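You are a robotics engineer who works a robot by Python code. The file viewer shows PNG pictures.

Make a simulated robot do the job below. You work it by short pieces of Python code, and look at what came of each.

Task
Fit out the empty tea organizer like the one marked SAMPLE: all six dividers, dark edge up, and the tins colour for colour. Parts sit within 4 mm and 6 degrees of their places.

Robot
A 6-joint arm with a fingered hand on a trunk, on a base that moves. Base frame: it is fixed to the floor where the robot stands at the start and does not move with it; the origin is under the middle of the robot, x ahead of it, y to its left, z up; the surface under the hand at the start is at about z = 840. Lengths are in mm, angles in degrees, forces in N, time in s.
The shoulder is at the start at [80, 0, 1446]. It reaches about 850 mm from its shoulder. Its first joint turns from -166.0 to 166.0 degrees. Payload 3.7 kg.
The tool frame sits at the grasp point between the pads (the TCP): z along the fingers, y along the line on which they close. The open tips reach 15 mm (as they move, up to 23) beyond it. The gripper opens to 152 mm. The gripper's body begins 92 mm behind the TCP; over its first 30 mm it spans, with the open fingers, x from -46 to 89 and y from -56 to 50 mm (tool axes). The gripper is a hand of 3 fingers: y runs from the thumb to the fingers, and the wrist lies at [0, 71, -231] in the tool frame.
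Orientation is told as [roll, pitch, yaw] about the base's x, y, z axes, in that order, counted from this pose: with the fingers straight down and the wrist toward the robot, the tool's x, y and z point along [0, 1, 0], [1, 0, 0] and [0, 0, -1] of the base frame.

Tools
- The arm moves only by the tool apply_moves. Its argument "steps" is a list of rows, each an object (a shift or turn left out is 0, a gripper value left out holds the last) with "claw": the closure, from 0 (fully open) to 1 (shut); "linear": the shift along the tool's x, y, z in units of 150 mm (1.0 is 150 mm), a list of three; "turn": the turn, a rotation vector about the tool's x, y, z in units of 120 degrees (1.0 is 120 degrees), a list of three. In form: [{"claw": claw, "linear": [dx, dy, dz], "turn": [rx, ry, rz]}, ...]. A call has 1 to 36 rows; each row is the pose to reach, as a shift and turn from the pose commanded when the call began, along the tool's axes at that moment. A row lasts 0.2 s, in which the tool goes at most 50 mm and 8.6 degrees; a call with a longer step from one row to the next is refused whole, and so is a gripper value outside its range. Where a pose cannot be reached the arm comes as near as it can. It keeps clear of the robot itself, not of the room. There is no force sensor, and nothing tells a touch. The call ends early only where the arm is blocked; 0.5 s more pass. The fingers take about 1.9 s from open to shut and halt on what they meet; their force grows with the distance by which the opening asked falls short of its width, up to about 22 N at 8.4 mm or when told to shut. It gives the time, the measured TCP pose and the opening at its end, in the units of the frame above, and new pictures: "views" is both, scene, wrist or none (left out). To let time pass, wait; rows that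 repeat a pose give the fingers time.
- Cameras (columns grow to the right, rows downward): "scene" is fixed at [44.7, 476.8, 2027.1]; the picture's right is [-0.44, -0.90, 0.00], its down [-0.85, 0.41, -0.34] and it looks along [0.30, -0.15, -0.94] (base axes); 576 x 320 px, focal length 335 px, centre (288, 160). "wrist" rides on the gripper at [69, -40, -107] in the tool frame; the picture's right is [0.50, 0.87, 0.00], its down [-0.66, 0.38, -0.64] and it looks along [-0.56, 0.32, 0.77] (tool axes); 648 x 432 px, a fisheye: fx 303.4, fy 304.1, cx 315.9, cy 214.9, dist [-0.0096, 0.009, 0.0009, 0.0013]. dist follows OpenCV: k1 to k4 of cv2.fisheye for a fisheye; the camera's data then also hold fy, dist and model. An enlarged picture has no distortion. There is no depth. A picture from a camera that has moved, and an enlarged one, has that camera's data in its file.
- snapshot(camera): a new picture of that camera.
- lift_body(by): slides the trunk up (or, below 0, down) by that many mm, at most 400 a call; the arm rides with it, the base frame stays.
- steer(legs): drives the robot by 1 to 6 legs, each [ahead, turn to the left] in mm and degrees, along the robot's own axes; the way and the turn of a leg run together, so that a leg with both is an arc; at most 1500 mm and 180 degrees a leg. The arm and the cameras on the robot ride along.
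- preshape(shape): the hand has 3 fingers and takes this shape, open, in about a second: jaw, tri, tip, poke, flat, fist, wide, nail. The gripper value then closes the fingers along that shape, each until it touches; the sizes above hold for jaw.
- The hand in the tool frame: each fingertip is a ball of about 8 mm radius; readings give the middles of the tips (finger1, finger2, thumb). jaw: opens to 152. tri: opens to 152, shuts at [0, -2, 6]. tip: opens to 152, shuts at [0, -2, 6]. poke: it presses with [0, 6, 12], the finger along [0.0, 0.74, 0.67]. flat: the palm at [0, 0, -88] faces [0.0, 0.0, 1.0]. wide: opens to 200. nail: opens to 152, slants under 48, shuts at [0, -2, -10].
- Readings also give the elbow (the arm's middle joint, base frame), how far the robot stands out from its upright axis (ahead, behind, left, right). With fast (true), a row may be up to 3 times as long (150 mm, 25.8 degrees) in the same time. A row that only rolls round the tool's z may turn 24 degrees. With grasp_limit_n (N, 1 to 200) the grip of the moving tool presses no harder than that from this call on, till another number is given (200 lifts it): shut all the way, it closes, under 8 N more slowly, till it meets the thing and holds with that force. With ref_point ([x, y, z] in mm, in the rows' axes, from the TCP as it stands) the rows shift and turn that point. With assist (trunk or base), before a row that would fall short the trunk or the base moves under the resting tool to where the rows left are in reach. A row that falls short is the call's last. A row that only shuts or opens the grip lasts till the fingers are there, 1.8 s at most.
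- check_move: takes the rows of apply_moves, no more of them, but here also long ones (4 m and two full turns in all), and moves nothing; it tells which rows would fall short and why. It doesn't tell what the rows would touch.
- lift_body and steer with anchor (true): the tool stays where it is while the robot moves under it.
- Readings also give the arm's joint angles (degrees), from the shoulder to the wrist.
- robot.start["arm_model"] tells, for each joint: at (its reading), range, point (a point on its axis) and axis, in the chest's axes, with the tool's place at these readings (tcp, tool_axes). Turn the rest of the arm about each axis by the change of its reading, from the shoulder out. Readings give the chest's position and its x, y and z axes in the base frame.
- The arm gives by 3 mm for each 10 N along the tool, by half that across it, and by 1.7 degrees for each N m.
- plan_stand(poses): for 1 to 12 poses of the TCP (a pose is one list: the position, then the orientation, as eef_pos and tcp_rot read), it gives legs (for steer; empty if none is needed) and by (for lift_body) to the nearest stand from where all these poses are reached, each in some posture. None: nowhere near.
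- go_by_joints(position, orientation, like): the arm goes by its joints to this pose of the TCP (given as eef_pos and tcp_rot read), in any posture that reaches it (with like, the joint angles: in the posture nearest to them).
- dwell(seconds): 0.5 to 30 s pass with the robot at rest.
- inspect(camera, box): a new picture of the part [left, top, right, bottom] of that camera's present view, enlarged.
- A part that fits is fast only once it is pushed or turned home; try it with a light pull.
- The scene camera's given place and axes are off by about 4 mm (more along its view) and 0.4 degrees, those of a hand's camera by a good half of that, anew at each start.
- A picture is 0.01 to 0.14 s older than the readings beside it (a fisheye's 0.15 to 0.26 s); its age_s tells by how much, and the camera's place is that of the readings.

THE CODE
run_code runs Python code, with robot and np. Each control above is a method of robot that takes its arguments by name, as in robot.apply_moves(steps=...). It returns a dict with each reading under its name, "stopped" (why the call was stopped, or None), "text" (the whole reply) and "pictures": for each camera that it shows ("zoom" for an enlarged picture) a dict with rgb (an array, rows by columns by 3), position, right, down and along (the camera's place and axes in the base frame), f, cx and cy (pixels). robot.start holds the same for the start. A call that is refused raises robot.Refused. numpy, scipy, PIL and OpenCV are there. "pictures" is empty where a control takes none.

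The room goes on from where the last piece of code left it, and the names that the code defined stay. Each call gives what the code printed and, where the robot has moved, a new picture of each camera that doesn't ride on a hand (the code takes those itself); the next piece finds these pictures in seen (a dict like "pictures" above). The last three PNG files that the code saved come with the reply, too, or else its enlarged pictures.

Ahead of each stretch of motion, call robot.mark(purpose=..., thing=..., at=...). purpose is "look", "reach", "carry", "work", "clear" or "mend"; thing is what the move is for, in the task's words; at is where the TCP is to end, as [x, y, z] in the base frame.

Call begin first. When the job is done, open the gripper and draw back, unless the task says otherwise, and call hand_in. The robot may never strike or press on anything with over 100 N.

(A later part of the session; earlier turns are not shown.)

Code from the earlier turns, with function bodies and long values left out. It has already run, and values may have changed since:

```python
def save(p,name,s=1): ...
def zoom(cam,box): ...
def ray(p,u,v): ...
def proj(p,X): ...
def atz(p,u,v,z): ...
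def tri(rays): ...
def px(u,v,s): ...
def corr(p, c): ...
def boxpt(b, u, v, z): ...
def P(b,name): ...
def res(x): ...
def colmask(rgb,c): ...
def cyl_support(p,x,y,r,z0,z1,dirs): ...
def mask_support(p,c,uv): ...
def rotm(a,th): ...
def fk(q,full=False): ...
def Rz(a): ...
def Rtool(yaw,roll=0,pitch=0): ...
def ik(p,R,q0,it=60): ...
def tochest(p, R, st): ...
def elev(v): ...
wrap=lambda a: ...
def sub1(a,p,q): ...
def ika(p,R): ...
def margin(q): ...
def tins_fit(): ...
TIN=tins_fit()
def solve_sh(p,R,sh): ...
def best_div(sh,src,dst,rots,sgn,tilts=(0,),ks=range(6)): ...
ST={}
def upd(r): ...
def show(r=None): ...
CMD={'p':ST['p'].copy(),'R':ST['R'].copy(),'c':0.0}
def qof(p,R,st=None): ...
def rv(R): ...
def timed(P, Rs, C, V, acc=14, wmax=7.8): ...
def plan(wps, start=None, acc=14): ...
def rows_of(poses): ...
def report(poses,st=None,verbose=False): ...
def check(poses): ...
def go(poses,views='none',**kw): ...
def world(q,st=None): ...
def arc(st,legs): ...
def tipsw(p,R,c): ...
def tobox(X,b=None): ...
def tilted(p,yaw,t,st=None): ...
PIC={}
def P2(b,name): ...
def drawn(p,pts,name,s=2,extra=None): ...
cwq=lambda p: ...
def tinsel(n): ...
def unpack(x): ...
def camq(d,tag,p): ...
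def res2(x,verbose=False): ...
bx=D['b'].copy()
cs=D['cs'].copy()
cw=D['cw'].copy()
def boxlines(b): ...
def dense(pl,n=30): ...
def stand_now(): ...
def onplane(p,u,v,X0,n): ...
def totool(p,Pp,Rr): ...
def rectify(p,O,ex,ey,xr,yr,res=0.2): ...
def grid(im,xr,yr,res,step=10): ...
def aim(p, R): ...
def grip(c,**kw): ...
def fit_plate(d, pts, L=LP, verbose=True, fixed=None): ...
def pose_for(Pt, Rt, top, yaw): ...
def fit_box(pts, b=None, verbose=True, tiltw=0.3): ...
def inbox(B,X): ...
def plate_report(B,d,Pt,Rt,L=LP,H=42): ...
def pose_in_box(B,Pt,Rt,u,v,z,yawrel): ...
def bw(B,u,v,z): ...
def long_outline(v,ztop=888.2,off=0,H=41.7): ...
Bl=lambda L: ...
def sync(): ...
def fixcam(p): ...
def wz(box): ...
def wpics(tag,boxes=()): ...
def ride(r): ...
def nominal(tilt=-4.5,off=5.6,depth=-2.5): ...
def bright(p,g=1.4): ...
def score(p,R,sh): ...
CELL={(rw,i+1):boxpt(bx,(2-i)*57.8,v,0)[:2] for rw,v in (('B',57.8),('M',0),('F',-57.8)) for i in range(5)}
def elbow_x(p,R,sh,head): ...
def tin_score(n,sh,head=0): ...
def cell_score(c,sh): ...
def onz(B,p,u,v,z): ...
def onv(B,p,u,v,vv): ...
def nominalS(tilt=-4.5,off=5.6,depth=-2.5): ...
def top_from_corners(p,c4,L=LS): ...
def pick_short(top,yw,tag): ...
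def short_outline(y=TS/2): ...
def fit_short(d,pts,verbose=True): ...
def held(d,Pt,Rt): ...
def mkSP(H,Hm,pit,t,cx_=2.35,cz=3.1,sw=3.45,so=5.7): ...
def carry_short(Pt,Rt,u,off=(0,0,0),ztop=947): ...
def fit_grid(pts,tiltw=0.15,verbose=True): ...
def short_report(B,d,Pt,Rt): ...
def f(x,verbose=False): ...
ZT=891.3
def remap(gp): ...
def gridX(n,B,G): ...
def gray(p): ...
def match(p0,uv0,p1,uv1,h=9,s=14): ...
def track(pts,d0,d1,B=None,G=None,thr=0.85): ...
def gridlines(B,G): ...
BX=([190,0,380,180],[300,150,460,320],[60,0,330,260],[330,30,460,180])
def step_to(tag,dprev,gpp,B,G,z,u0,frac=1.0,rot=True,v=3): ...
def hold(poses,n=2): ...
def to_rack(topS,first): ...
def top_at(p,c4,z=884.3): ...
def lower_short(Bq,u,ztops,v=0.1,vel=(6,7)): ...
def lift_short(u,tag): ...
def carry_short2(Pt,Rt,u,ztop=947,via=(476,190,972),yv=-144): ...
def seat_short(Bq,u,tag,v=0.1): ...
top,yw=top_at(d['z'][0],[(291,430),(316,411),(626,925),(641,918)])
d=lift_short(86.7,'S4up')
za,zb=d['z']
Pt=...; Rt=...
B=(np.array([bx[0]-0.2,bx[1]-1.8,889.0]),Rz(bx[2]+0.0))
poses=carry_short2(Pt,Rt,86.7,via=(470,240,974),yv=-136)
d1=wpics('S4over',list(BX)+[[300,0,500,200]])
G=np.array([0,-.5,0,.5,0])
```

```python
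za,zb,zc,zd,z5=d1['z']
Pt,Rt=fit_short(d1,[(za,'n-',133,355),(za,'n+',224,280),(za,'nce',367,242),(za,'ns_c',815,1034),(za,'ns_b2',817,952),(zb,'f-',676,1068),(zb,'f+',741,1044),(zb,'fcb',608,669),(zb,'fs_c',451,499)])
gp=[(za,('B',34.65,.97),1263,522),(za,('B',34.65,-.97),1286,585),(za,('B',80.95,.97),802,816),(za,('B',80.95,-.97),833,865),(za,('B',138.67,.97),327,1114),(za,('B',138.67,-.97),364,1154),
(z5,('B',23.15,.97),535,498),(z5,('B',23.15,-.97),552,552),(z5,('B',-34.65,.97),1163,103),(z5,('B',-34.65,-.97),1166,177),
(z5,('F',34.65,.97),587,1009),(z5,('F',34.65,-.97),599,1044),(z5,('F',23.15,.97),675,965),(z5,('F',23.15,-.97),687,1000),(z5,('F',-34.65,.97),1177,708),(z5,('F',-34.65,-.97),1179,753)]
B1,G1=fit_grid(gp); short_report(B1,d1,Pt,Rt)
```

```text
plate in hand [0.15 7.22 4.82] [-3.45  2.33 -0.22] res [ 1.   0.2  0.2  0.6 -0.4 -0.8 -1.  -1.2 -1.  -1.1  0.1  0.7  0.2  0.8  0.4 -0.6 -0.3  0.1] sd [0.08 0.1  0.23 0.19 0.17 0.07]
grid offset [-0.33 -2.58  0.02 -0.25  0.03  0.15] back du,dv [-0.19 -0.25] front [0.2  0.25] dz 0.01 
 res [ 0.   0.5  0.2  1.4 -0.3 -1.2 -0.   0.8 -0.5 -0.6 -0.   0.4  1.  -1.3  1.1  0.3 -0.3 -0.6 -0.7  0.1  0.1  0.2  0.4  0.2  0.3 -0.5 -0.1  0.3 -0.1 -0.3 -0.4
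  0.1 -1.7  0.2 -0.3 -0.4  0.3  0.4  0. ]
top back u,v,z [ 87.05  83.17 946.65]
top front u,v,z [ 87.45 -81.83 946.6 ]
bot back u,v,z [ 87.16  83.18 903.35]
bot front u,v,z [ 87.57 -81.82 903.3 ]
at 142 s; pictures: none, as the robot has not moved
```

```python
r=lower_short(B1,86.8,[942,928],v=0.0,vel=(5,6))
d2=wpics('S4rim',BX)
short_report(B1,d2,Pt,Rt)
for i,nm in enumerate(['a.png','b.png']):
    drawn(corr(bright(d2['z'][i]),cw),held(d2,Pt,Rt)+gridlines(B1,G1),nm)
```

```text
rows 6 joint margins [ 75.  87.  51. 136.  22.  40.] max step 0.9
err [-0.9  0.4 -0.6] [0.22 0.12 0.01]
t 142.9 pos [556.1, 17.0, 921.8] rot [1.8, -3.9, -164.4] w 4.7 stopped None
 q [88.9, 20.9, 0.0, 93.7, 27.7, -90.3, 130.9] base [133.3, 205.2, 49.9] chest [134.2, 203.4, 1387.1]
 tips [[12.0, 6.2, 5.9], [-6.0, 2.9, 4.7], [-0.1, -5.9, 5.0]]
top back u,v,z [ 86.8  82.5 928. ]
top front u,v,z [ 86.8 -82.5 928. ]
bot back u,v,z [ 86.8  82.5 884.7]
bot front u,v,z [ 86.8 -82.5 884.7]
at 143 s; pictures: scene, a.png, b.png
```

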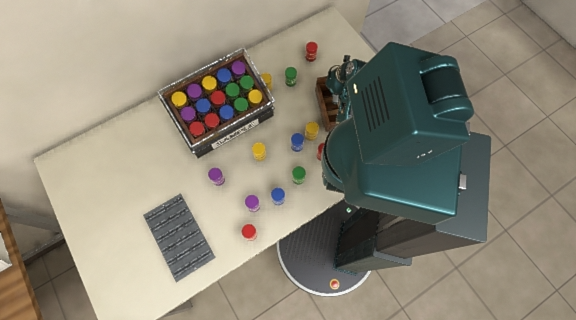

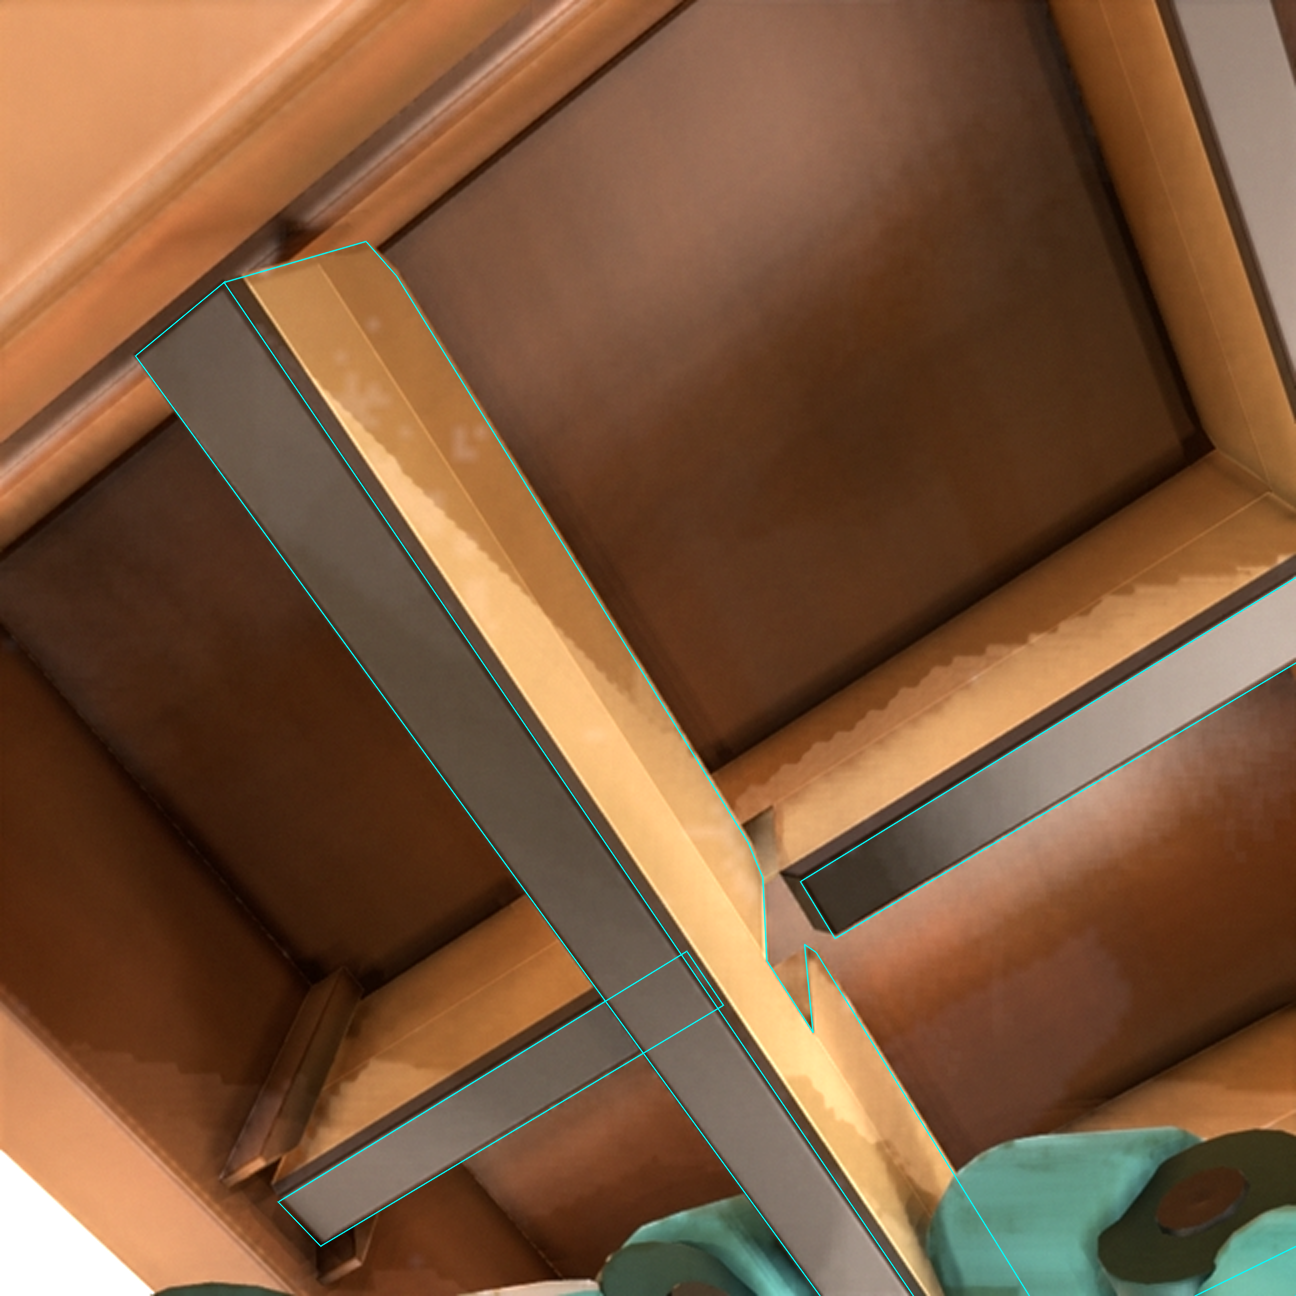

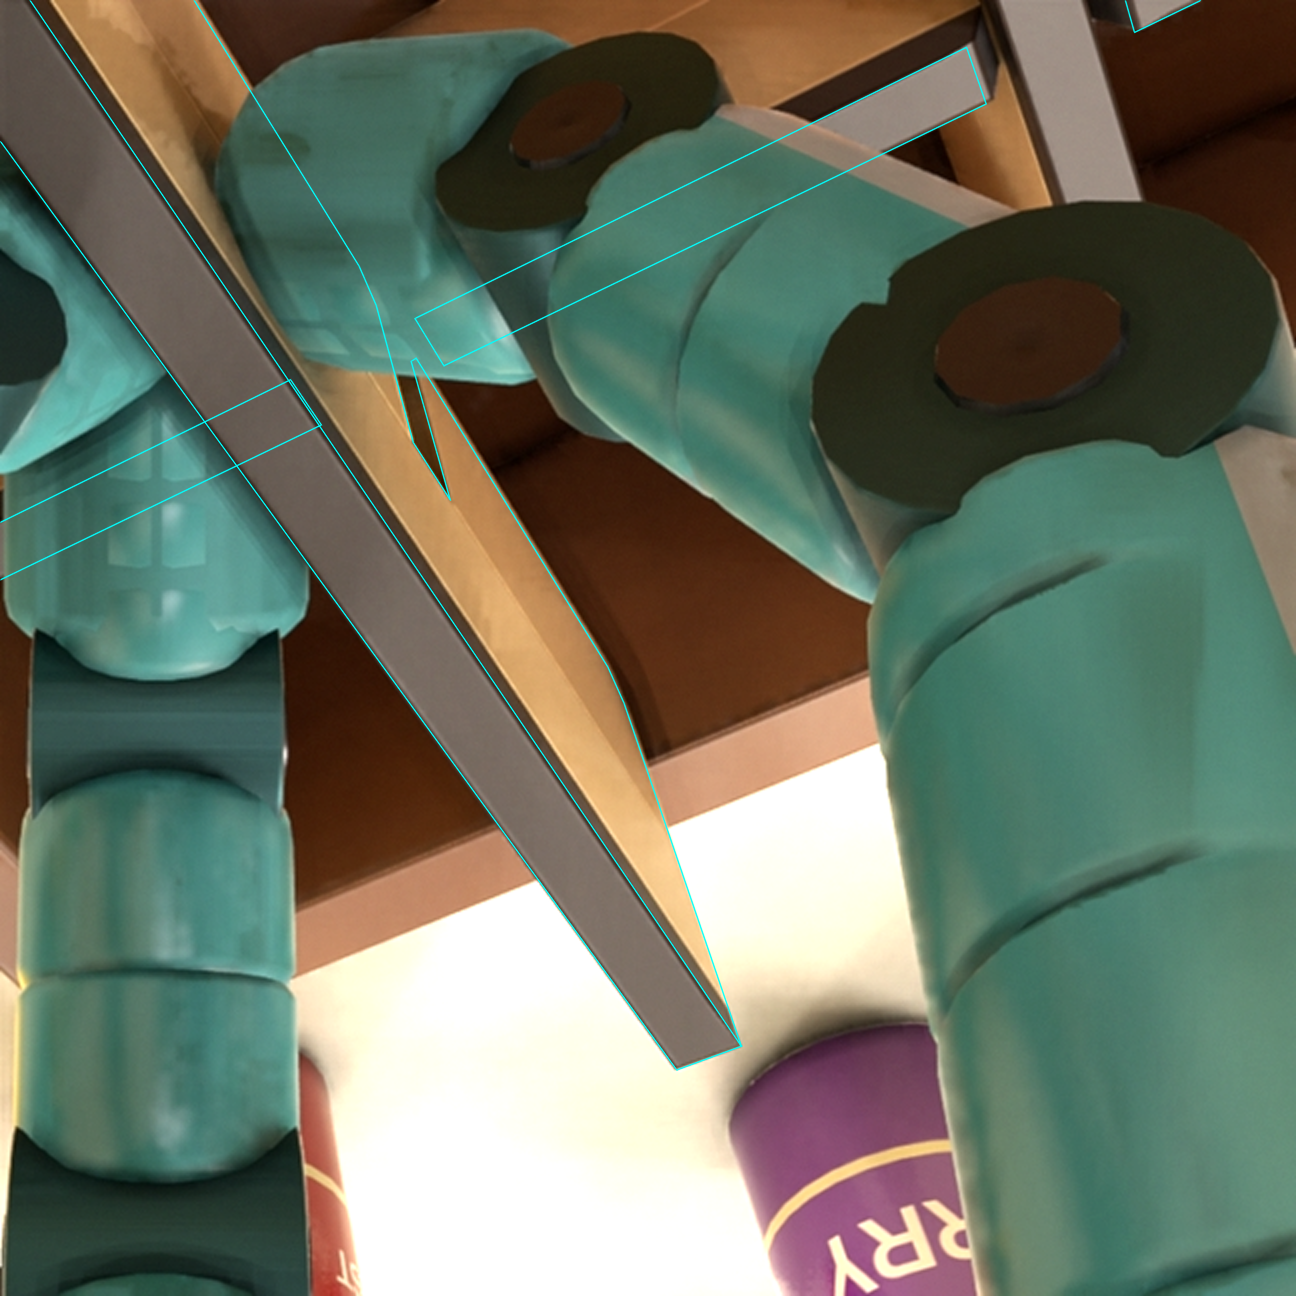

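```python
def seat_short(Bq,u,tag,v=0.1,zt=900.5):
    p,R=pose_in_box(Bq,Pt,Rt,u,v,zt,-90)
    r=go(plan([dict(p=p,R=R,v=7)]))
    if np.abs(ST['p']-CMD['p']).max()>3.5: print('resistance'); return wpics(tag,BX)
    pr=p+[0,0,2]
    robot.mark(purpose='clear',thing='short divider',at=pr.tolist())
    r=go([(p,R,0.95),(pr,R,0.90),(pr,R,0.90)])
    d=wpics(tag,BX)
    for i,nm in enumerate(['a.png','b.png']):
        drawn(corr(bright(d['z'][i]),cw),gridlines(Bq,G1)+[dense(np.array([bw(Bq,u+a*2.95,s*82.5,ZT) for a,s in[(1,1),(1,-1),(-1,-1),(-1,1),(1,1)]]),4)],nm)
    return d
d3=seat_short(B1,86.8,'S4done',v=0.0)
save(bright(d3['full']),'c.png',2)
```

```text
err [-1.3  0.4 -0.9] [0.22 0.12 0.01]
t 144.3 pos [555.7, 16.9, 894.0] rot [1.8, -3.9, -164.4] w 4.7 stopped None
 q [89.0, 19.7, 0.0, 89.3, 27.9, -85.4, 128.3] base [133.3, 205.2, 49.9] chest [134.1, 203.4, 1387.1]
 tips [[12.0, 6.2, 5.9], [-6.0, 2.9, 4.7], [-0.1, -5.9, 5.0]]
err [-0.6 -1.  -0.9] [0.22 0.12 0.01]
t 145.4 pos [556.4, 15.5, 896.0] rot [1.8, -3.9, -164.4] w 15.1 stopped None
 q [89.0, 19.8, 0.0, 89.5, 27.8, -85.7, 128.4] base [133.3, 205.2, 49.9] chest [134.2, 203.4, 1387.1]
 tips [[16.2, 9.6, 5.6], [-10.3, 6.7, 4.9], [-0.4, -11.9, 4.3]]
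at 145 s; pictures: scene, a.png, b.png, c.png
```

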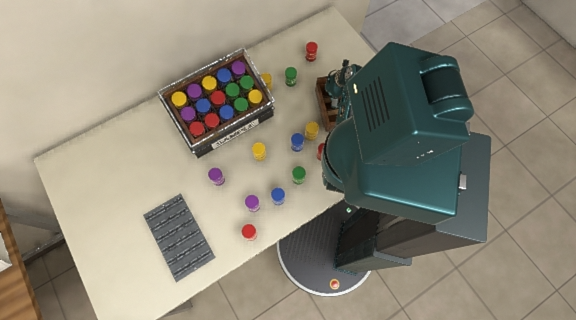

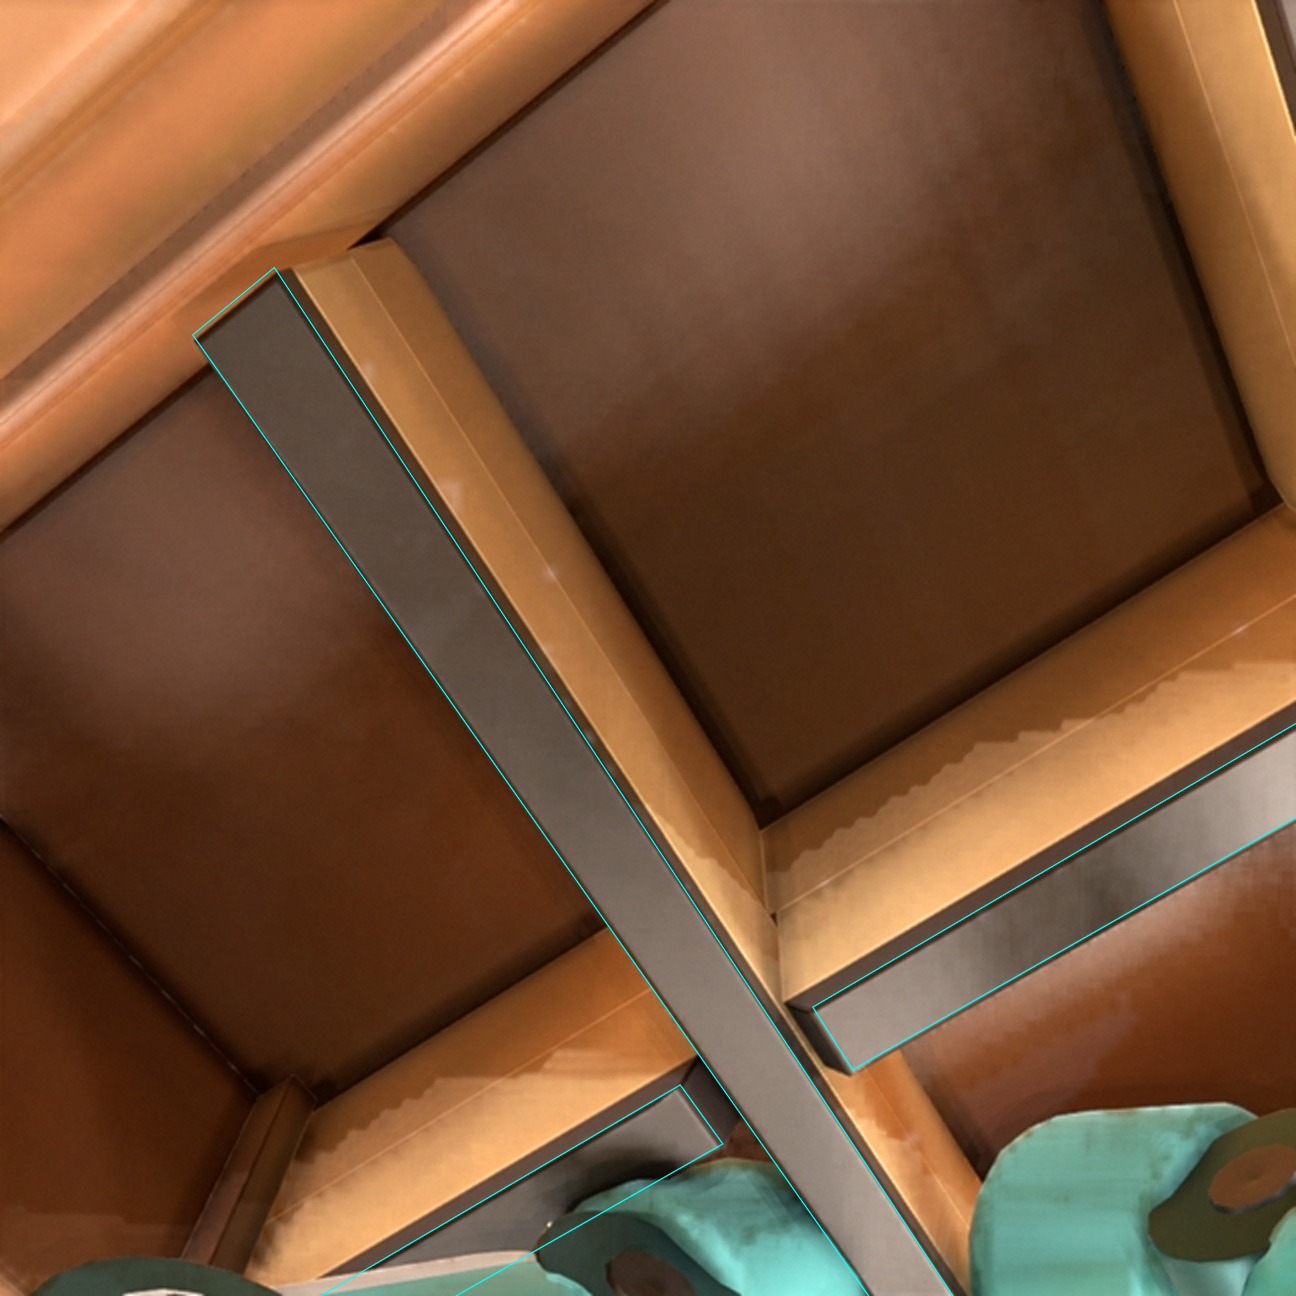

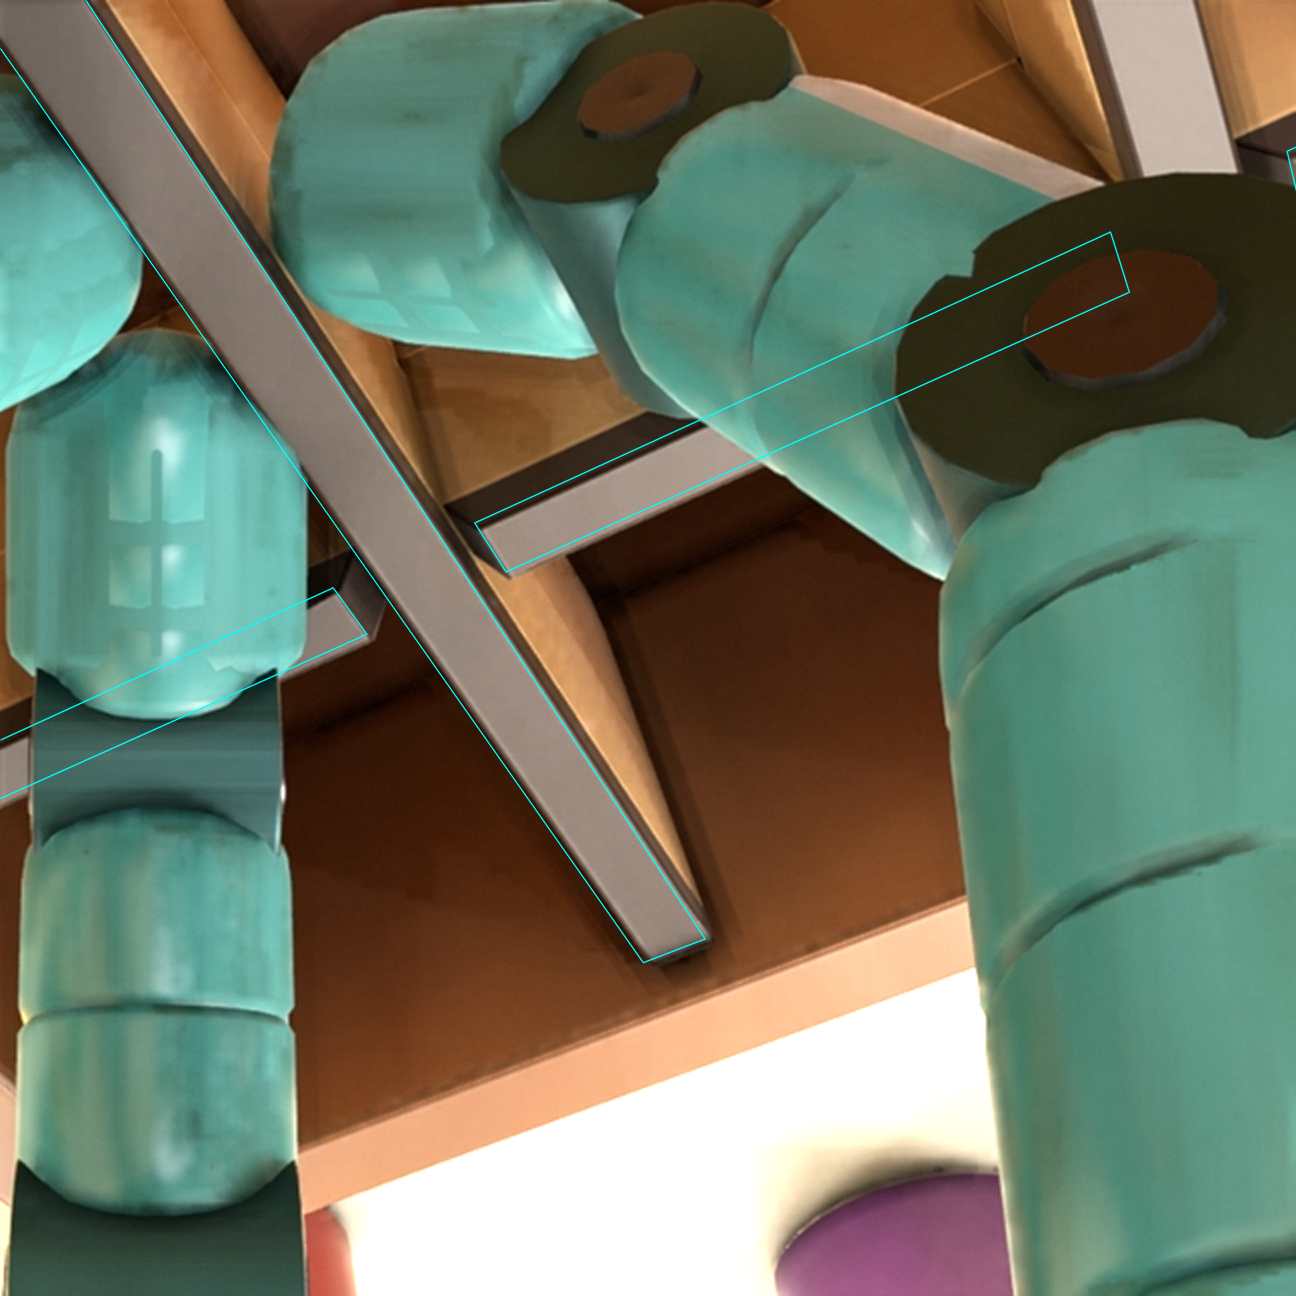

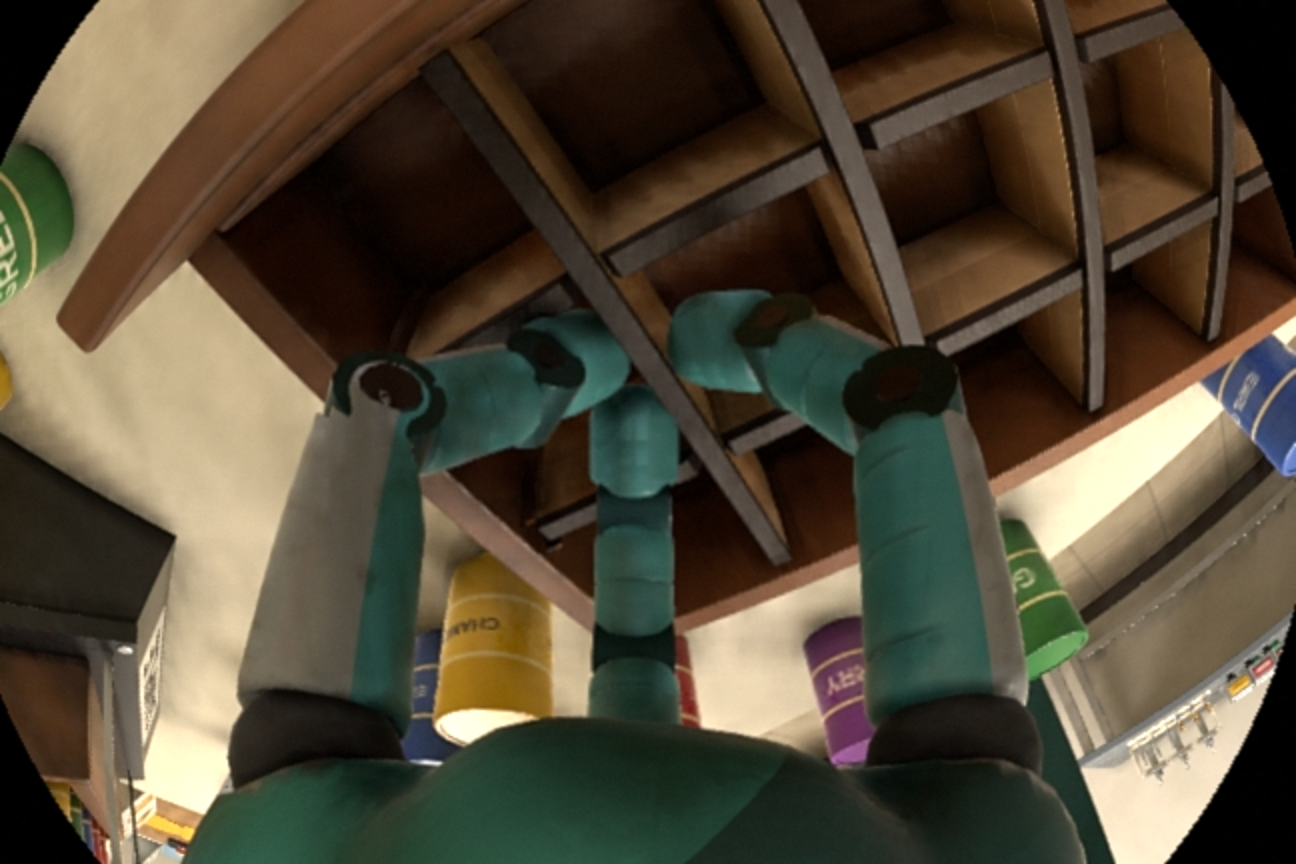

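```python
zs=zoom('scene',[150,40,290,165]); save(zs,'a.png',2)
zt=zoom('scene',[195,20,355,250])
qs=corr(zt,cs)
def circ(c,z,r=23.4,n=40):
    a=np.linspace(0,2*np.pi,n+1); return np.c_[c[0]+r*np.cos(a),c[1]+r*np.sin(a),np.full(n+1,z)]
print(TIN); print(CELL)
drawn(qs,[circ(TIN[n],910.5) for n in TIN],'b.png',3)
```

```text
{'R1': array([816.43,  -7.62,  23.1 ]), 'G1': array([743.15, 122.82,  22.89]), 'Y1': array([762.52, 222.2 ,  22.18]), 'Y2': array([492.45, 157.73,  23.76]), 'B1': array([473.  , 228.  ,  23.27]), 'Y3': array([501.94, 369.78,  23.55]), 'R2': array([398.08, 156.51,  23.4 ]), 'G2': array([309.28, -19.64,  23.11]), 'P1': array([309.85,  82.29,  23.09]), 'G3': array([356.62, 279.77,  23.3 ]), 'P2': array([480.38, 546.31,  23.14]), 'B2': array([318.59, 379.2 ,  23.45]), 'P3': array([334.42, 469.81,  23.17]), 'R3': array([247.85, 519.08,  23.51]), 'B3': array([ 329.18, -188.91,   23.19])}
{('B', 1): array([619.14,  25.48]), ('B', 2): array([604.45, -30.43]), ('B', 3): array([589.76, -86.33]), ('B', 4): array([ 575.08, -142.23]), ('B', 5): array([ 560.39, -198.13]), ('M', 1): array([563.24,  40.16]), ('M', 2): array([548.55, -15.74]), ('M', 3): array([533.86, -71.64]), ('M', 4): array([ 519.17, -127.54]), ('M', 5): array([ 504.48, -183.45]), ('F', 1): array([507.34,  54.85]), ('F', 2): array([492.65,  -1.05]), ('F', 3): array([477.96, -56.95]), ('F', 4): array([ 463.27, -112.86]), ('F', 5): array([ 448.58, -168.76])}
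at 145 s; pictures: a.png, b.png
```

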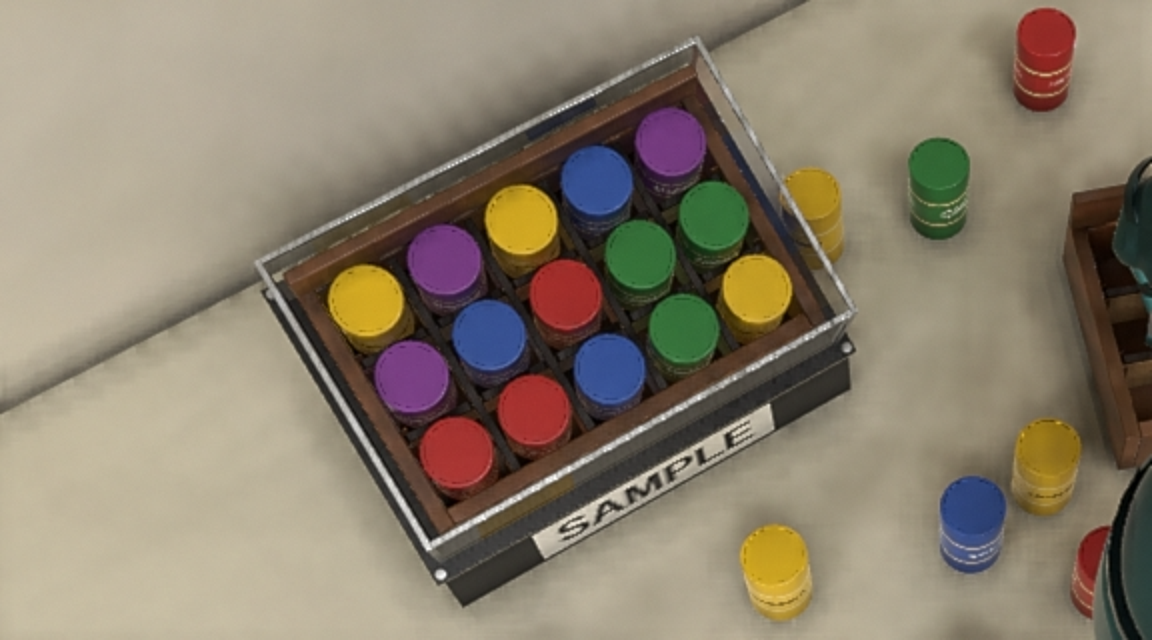

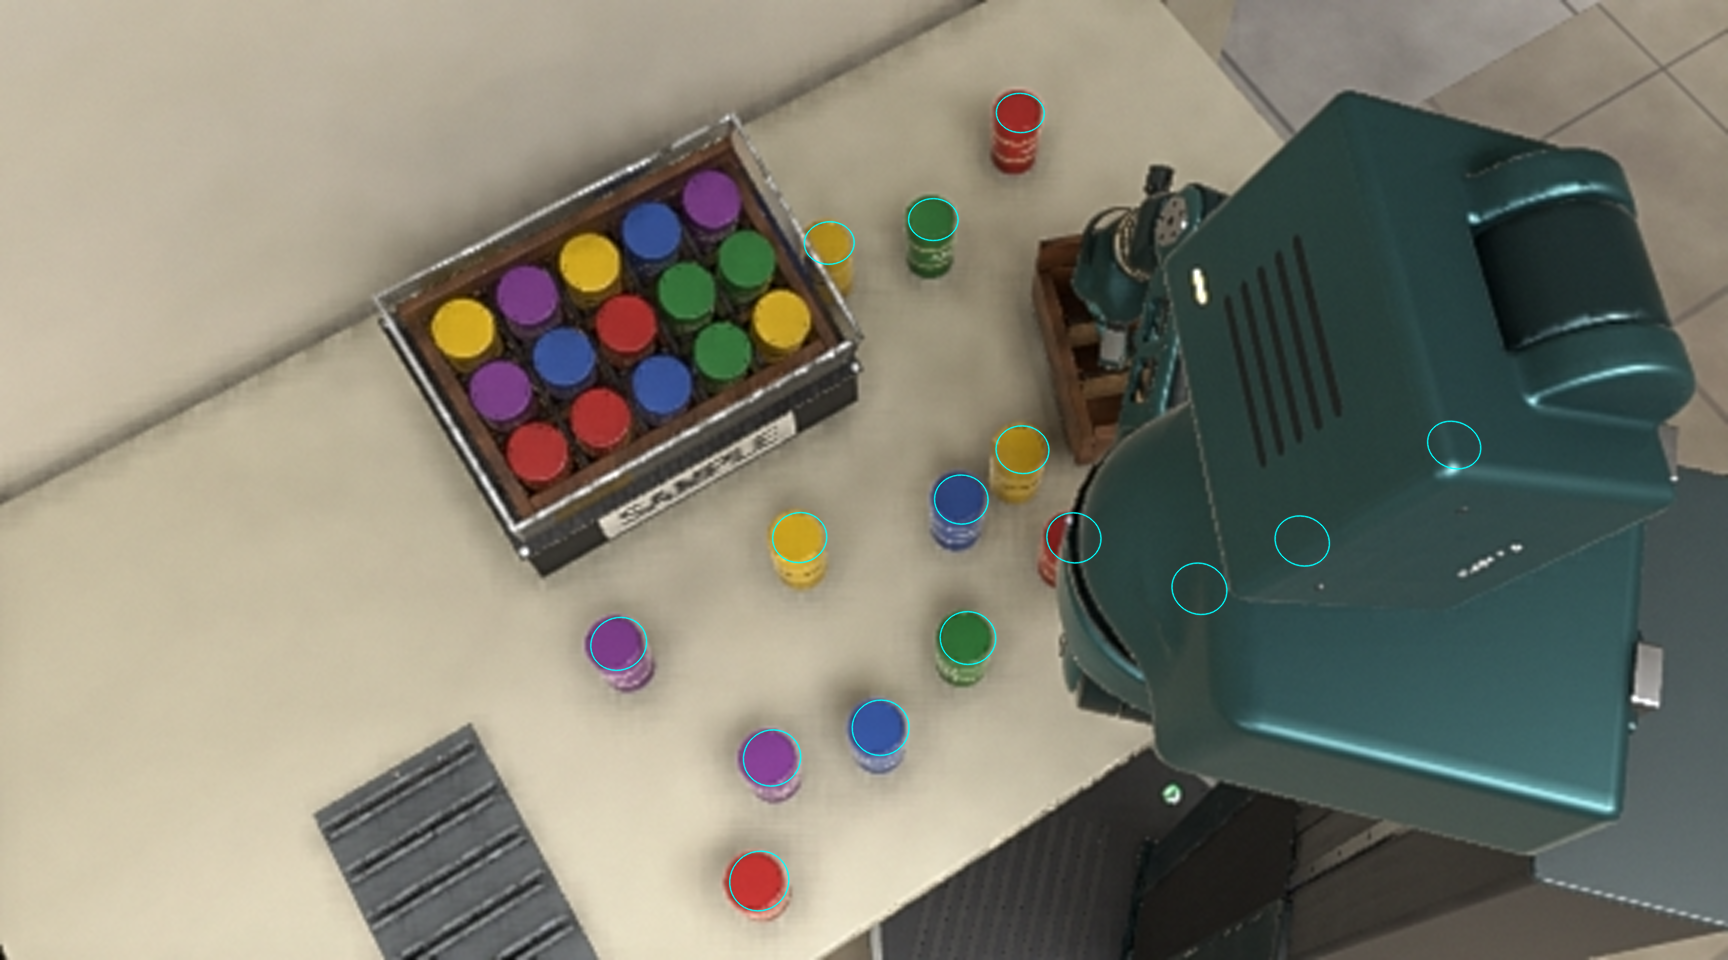

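```python
for k,dd in PIC.items():
    c=corr(dd['full'],cw)['position'] if isinstance(dd,dict) and 'full' in dd else None
    if c is not None: print(k,tobox(c)[0].round(0),len(dd.get('z',[])),np.linalg.norm(dd['tips'][:,:2],axis=1).round(0) if 'tips' in dd else '')
print(bx)
```

```text
start [  68.  -58. 1029.] 7 [84. 84. 84.]
high [ 145.   81. 1189.] 6 [26. 26. 24.]
rackhigh [ 785. -277. 1188.] 3 [26. 26. 24.]
L2pre [ 789. -287. 1021.] 2 [22. 22. 24.]
L2at [ 790. -288.  988.] 1 [22. 22. 24.]
L2grip [ 790. -288.  988.] 1 [ 8. 14.  7.]
L2up [ 796. -267. 1099.] 2 [ 7. 14.  7.]
L2over [   3.   69. 1041.] 2 [ 7. 13.  7.]
L2in [   1.   66. 1010.] 2 [ 7. 13.  7.]
L2in2 [  -9.   69. 1005.] 2 [ 5. 13.  7.]
L2rel [  16.   61. 1057.] 0 [9. 9. 7.]
L2press0 [-113.   53. 1057.] 2 [5. 7. 6.]
L2press1 [-113.   56. 1025.] 2 [5. 7. 6.]
L1pre [ 823. -206. 1019.] 2 [22. 21. 21.]
L1grip [ 826. -197.  979.] 1 [ 8. 17.  9.]
L1up [ 528. -103. 1081.] 2 [ 6. 14.  6.]
L1over [  -4.  125. 1038.] 2 [ 6. 14.  6.]
L1rim [  -5.  124. 1031.] 2 [ 6. 14.  6.]
L1in [  -4.  124. 1010.] 2 [ 6. 14.  6.]
L1down [ -4. 124. 979.] 2 [ 6. 14.  6.]
L1done [   0.   83. 1073.] 4 [22. 22. 21.]
S1pre [ 852. -327. 1025.] 1 [22. 22. 21.]
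S1grip [ 850. -326.  990.] 0 [18.  9.  7.]
S1up [ 838. -319. 1074.] 2 [13.  7.  6.]
S1over [-112.   66. 1051.] 4 [14.  6.  6.]
S1rim [-115.   67. 1040.] 4 [14.  6.  6.]
S1b [-114.   69. 1038.] 4 [14.  6.  6.]
S1c [-114.   69. 1038.] 4 [14.  6.  6.]
S1d [-114.   69. 1038.] 4 [14.  6.  6.]
S1e [-116.   68. 1024.] 4 [14.  6.  6.]
S1f [-116.   68. 1024.] 4 [14.  6.  6.]
S1g [-115.   70.  997.] 4 [14.  6.  5.]
S1h [-115.   70. 1001.] 4 [21. 13. 16.]
S2pre [ 818. -408. 1026.] 1 [21. 22. 21.]
S2grip [ 819. -408.  991.] 0 [15.  8.  5.]
S2up [ 808. -396. 1074.] 2 [13.  7.  5.]
S2over [ -54.   71. 1051.] 4 [13.  6.  5.]
S2rim [ -53.   73. 1031.] 4 [13.  6.  6.]
S2done [ -53.   73. 1004.] 4 [17. 14. 16.]
S3pre [ 803. -448. 1026.] 1 [21. 23. 21.]
S3grip [ 804. -451.  991.] 0 [16.  8. 10.]
S3up [ 793. -438. 1074.] 2 [14.  7.  6.]
S3over [   0.   75. 1047.] 5 [13.  7.  6.]
S3rim [   2.   74. 1028.] 4 [14.  7.  6.]
S3done [  -1.   75. 1001.] 4 [16. 15. 16.]
S4pre [ 788. -491. 1026.] 1 [20. 21. 21.]
S4grip [ 787. -493.  991.] 0 [16. 10.  8.]
S4up [ 776. -480. 1074.] 2 [14.  7.  6.]
S4over [  58.   76. 1046.] 5 [14.  7.  6.]
S4rim [  58.   75. 1027.] 4 [14.  7.  6.]
S4done [  58.   75. 1002.] 4 [19. 12. 12.]
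[533.86 -71.64 -14.72 283.   167.7   11.37 841.26 846.2  895.05   4.65  57.88  12.93 891.3 ]
at 145 s; pictures: none, as the robot has not moved
```

```python
def boardlines(v0,v1,z):
    return [dense(np.array([boxpt(bx,u,v,zz) for u,v,zz in [(152.9,v0,895),(152.9,v0,z),(-152.9,v0,z),(-152.9,v0,895)]]),20),dense(np.array([boxpt(bx,u,v,zz) for u,v,zz in [(152.9,v0,z),(152.9,v1,z),(-152.9,v1,z),(-152.9,v0,z)]]),20)]
for k,nm in [('start','a.png'),('L1done','b.png'),('S4over','c.png')]:
    drawn(corr(bright(PIC[k]['full'],1.2),cw),boardlines(86,95.2,929),nm,2)
```

```text
at 145 s; pictures: a.png, b.png, c.png
```

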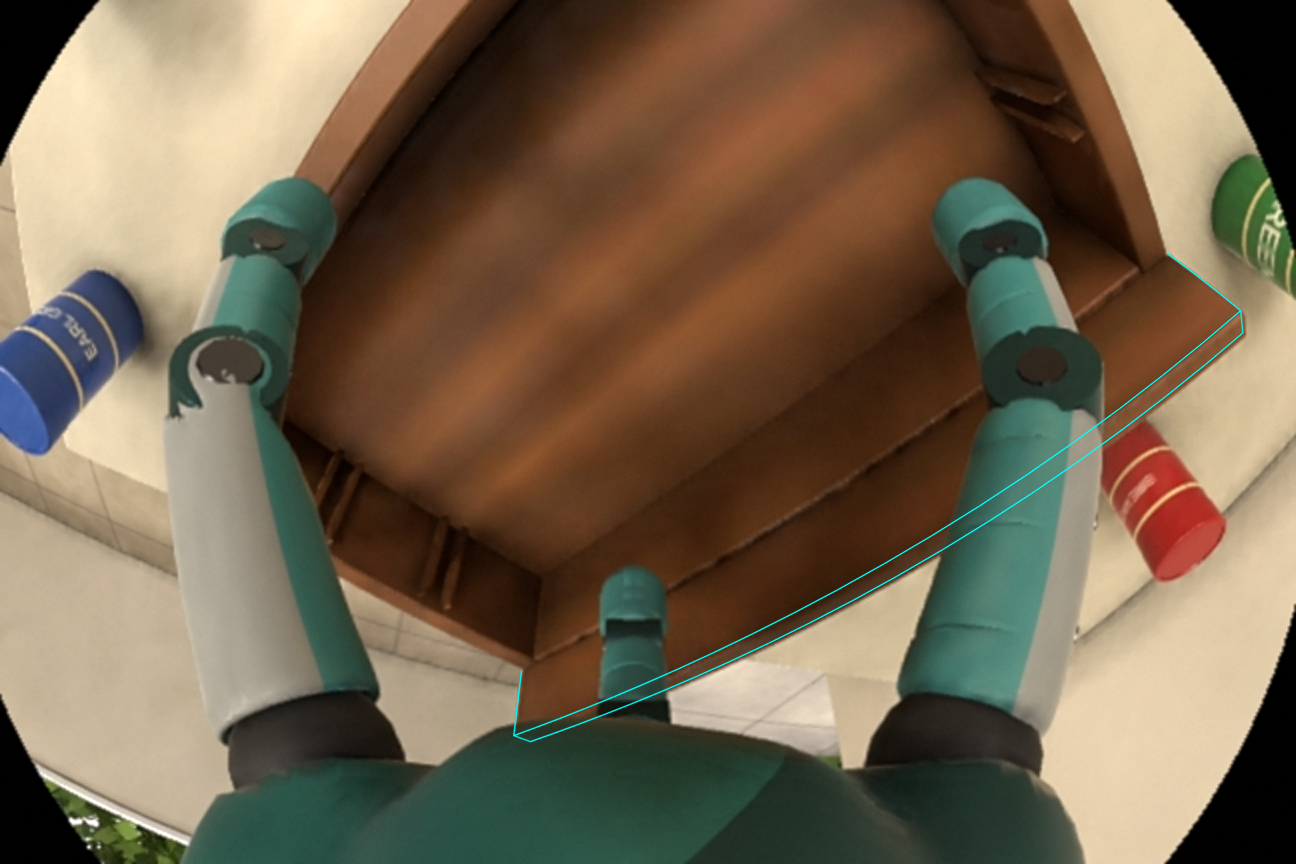

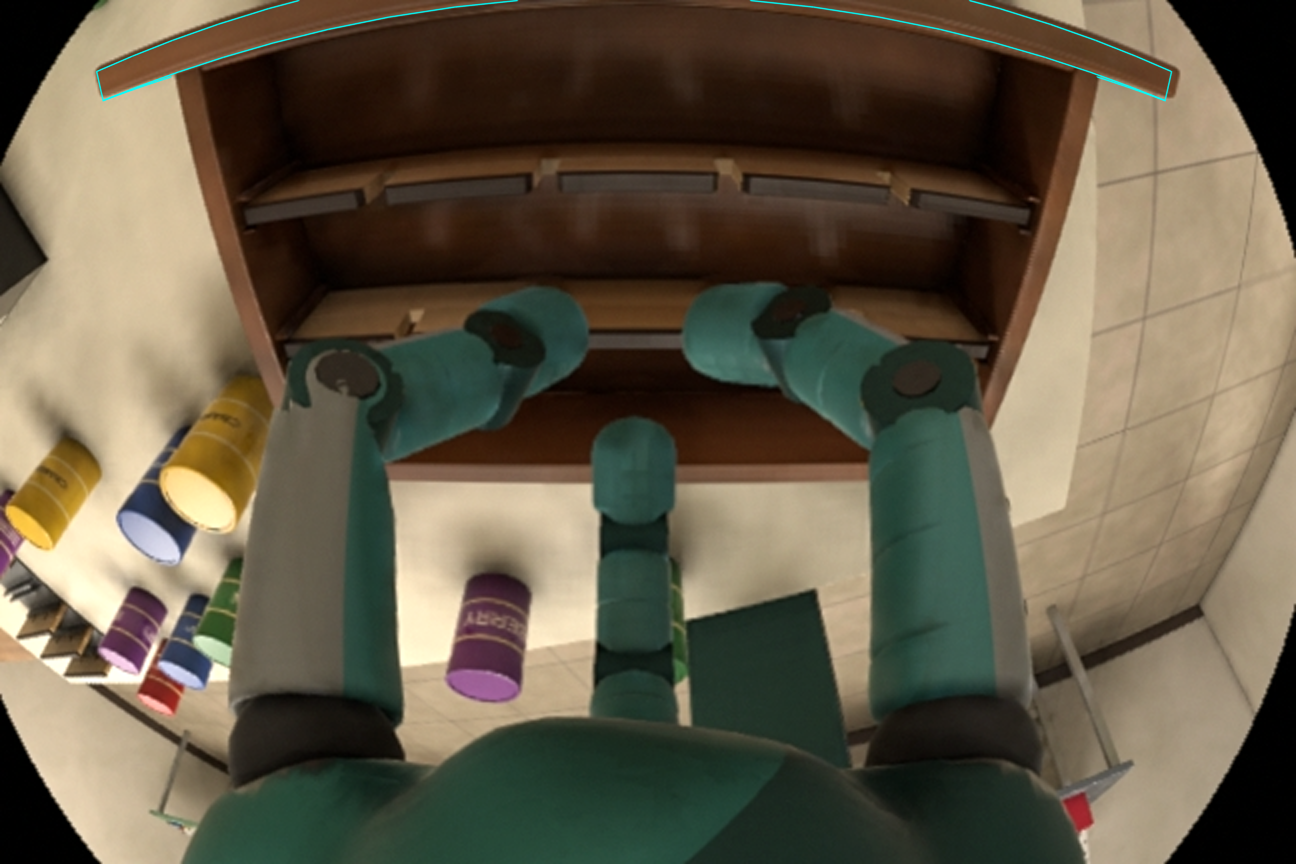

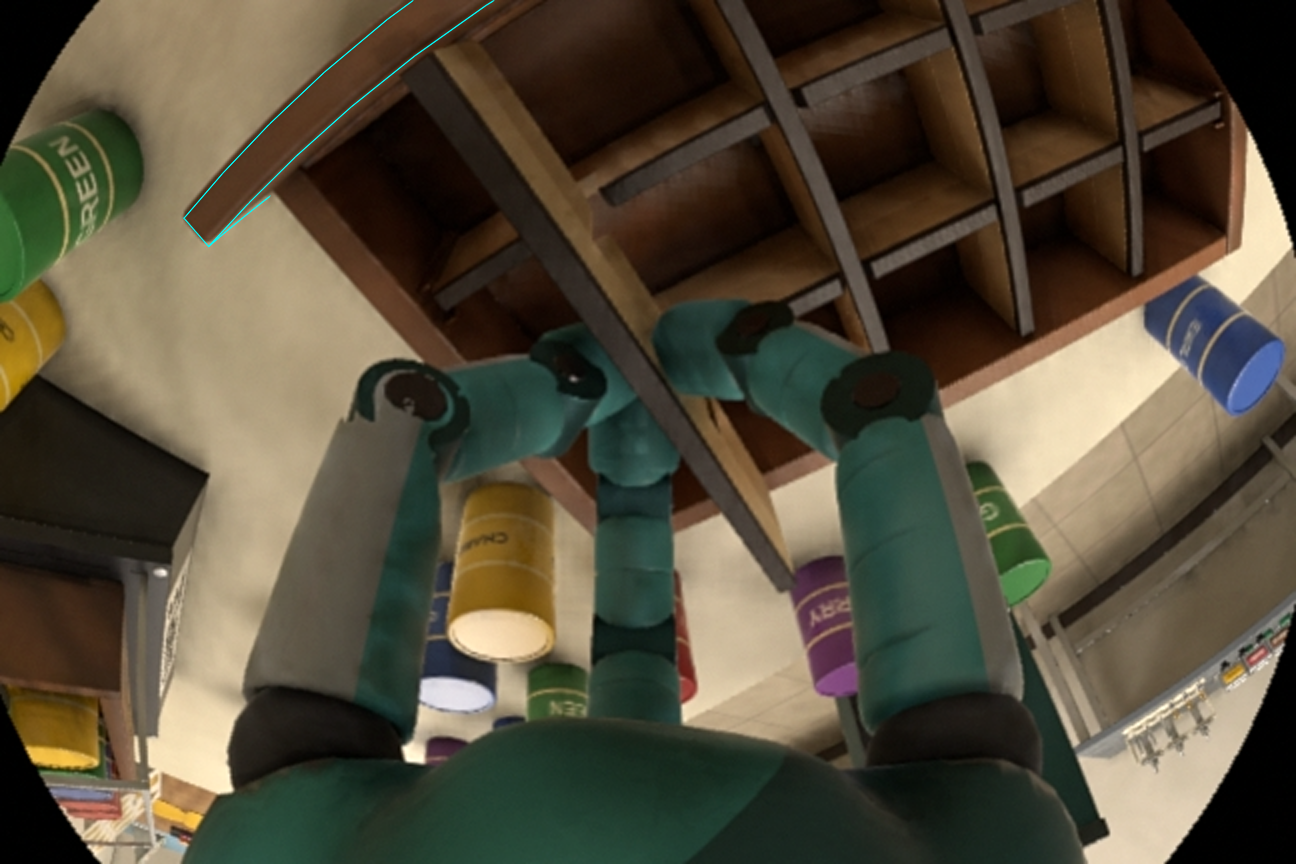

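```python
er=np.array([np.cos(np.radians(30)),np.sin(np.radians(30)),0]); et=np.array([er[1],-er[0],0])  # et points to the camera's side
def capt(k,uv,off):
    dd=PIC[k]; q=totool(corr(dd['full'],cw),dd['p'],dd['R'])
    X=onplane(q,*px(*uv,2),et*off,et); return np.array([X@er,X[2]]).round(1)
for k,a,b in [('start',(1000,238),(1041,366)),('L1done',(797,312),(916,378)),('S4over',(757,322),(877,390))]:
    print(k,'tip',np.linalg.norm(PIC[k]['tips'][0,:2]).round(1),PIC[k]['tips'][0,2],'distal',capt(k,a,10.8),'knuckle',capt(k,b,12.5))
def finger_pts(r,dj,kn,rt=8,wt=10.3):
    # surface points of one finger in (radial, tangential, z)
    P=[];tip=np.array([r,6.]); dj=np.array(dj);kn=np.array(kn)
    sph=np.array([[np.cos(a)*np.cos(b),np.sin(a)*np.cos(b),np.sin(b)] for a in np.linspace(0,2*np.pi,24,endpoint=False) for b in np.linspace(-1.5,1.5,13)])
    for A,Bq,r0,r1,w0,w1 in [(tip,dj,rt,rt+0.7,wt-1,wt),(dj,kn,rt+0.7,rt+1.5,wt,wt+1)]:
        for f in np.linspace(0,1,9):
            c=A+(Bq-A)*f; P.append(np.array([c[0],0,c[1]])+sph*[r0+(r1-r0)*f,w0+(w1-w0)*f,r0+(r1-r0)*f])
    return np.concatenate(P)
dd=PIC['L1done']; print([z['rgb'].shape for z in dd['z']])
dn=wpics('tmp',([300,120,500,240],)); 
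save(bright(dn['z'][0],1.3),'a.png',2); print(dn['tips'])
```

```text
start tip 84.0 6.6 distal [ 80.9 -14.6] knuckle [ 68.6 -48.8]
L1done tip 21.6 5.9 distal [40.6 -9.3] knuckle [ 52.5 -40.7]
S4over tip 13.5 5.9 distal [32.9 -6.7] knuckle [ 46.7 -39.7]
[(648, 648, 3), (648, 648, 3), (648, 648, 3), (648, 648, 3)]
[[ 16.2   9.6   5.6]
 [-10.3   6.7   4.9]
 [ -0.4 -11.9   4.3]]
at 145 s; pictures: a.png
```

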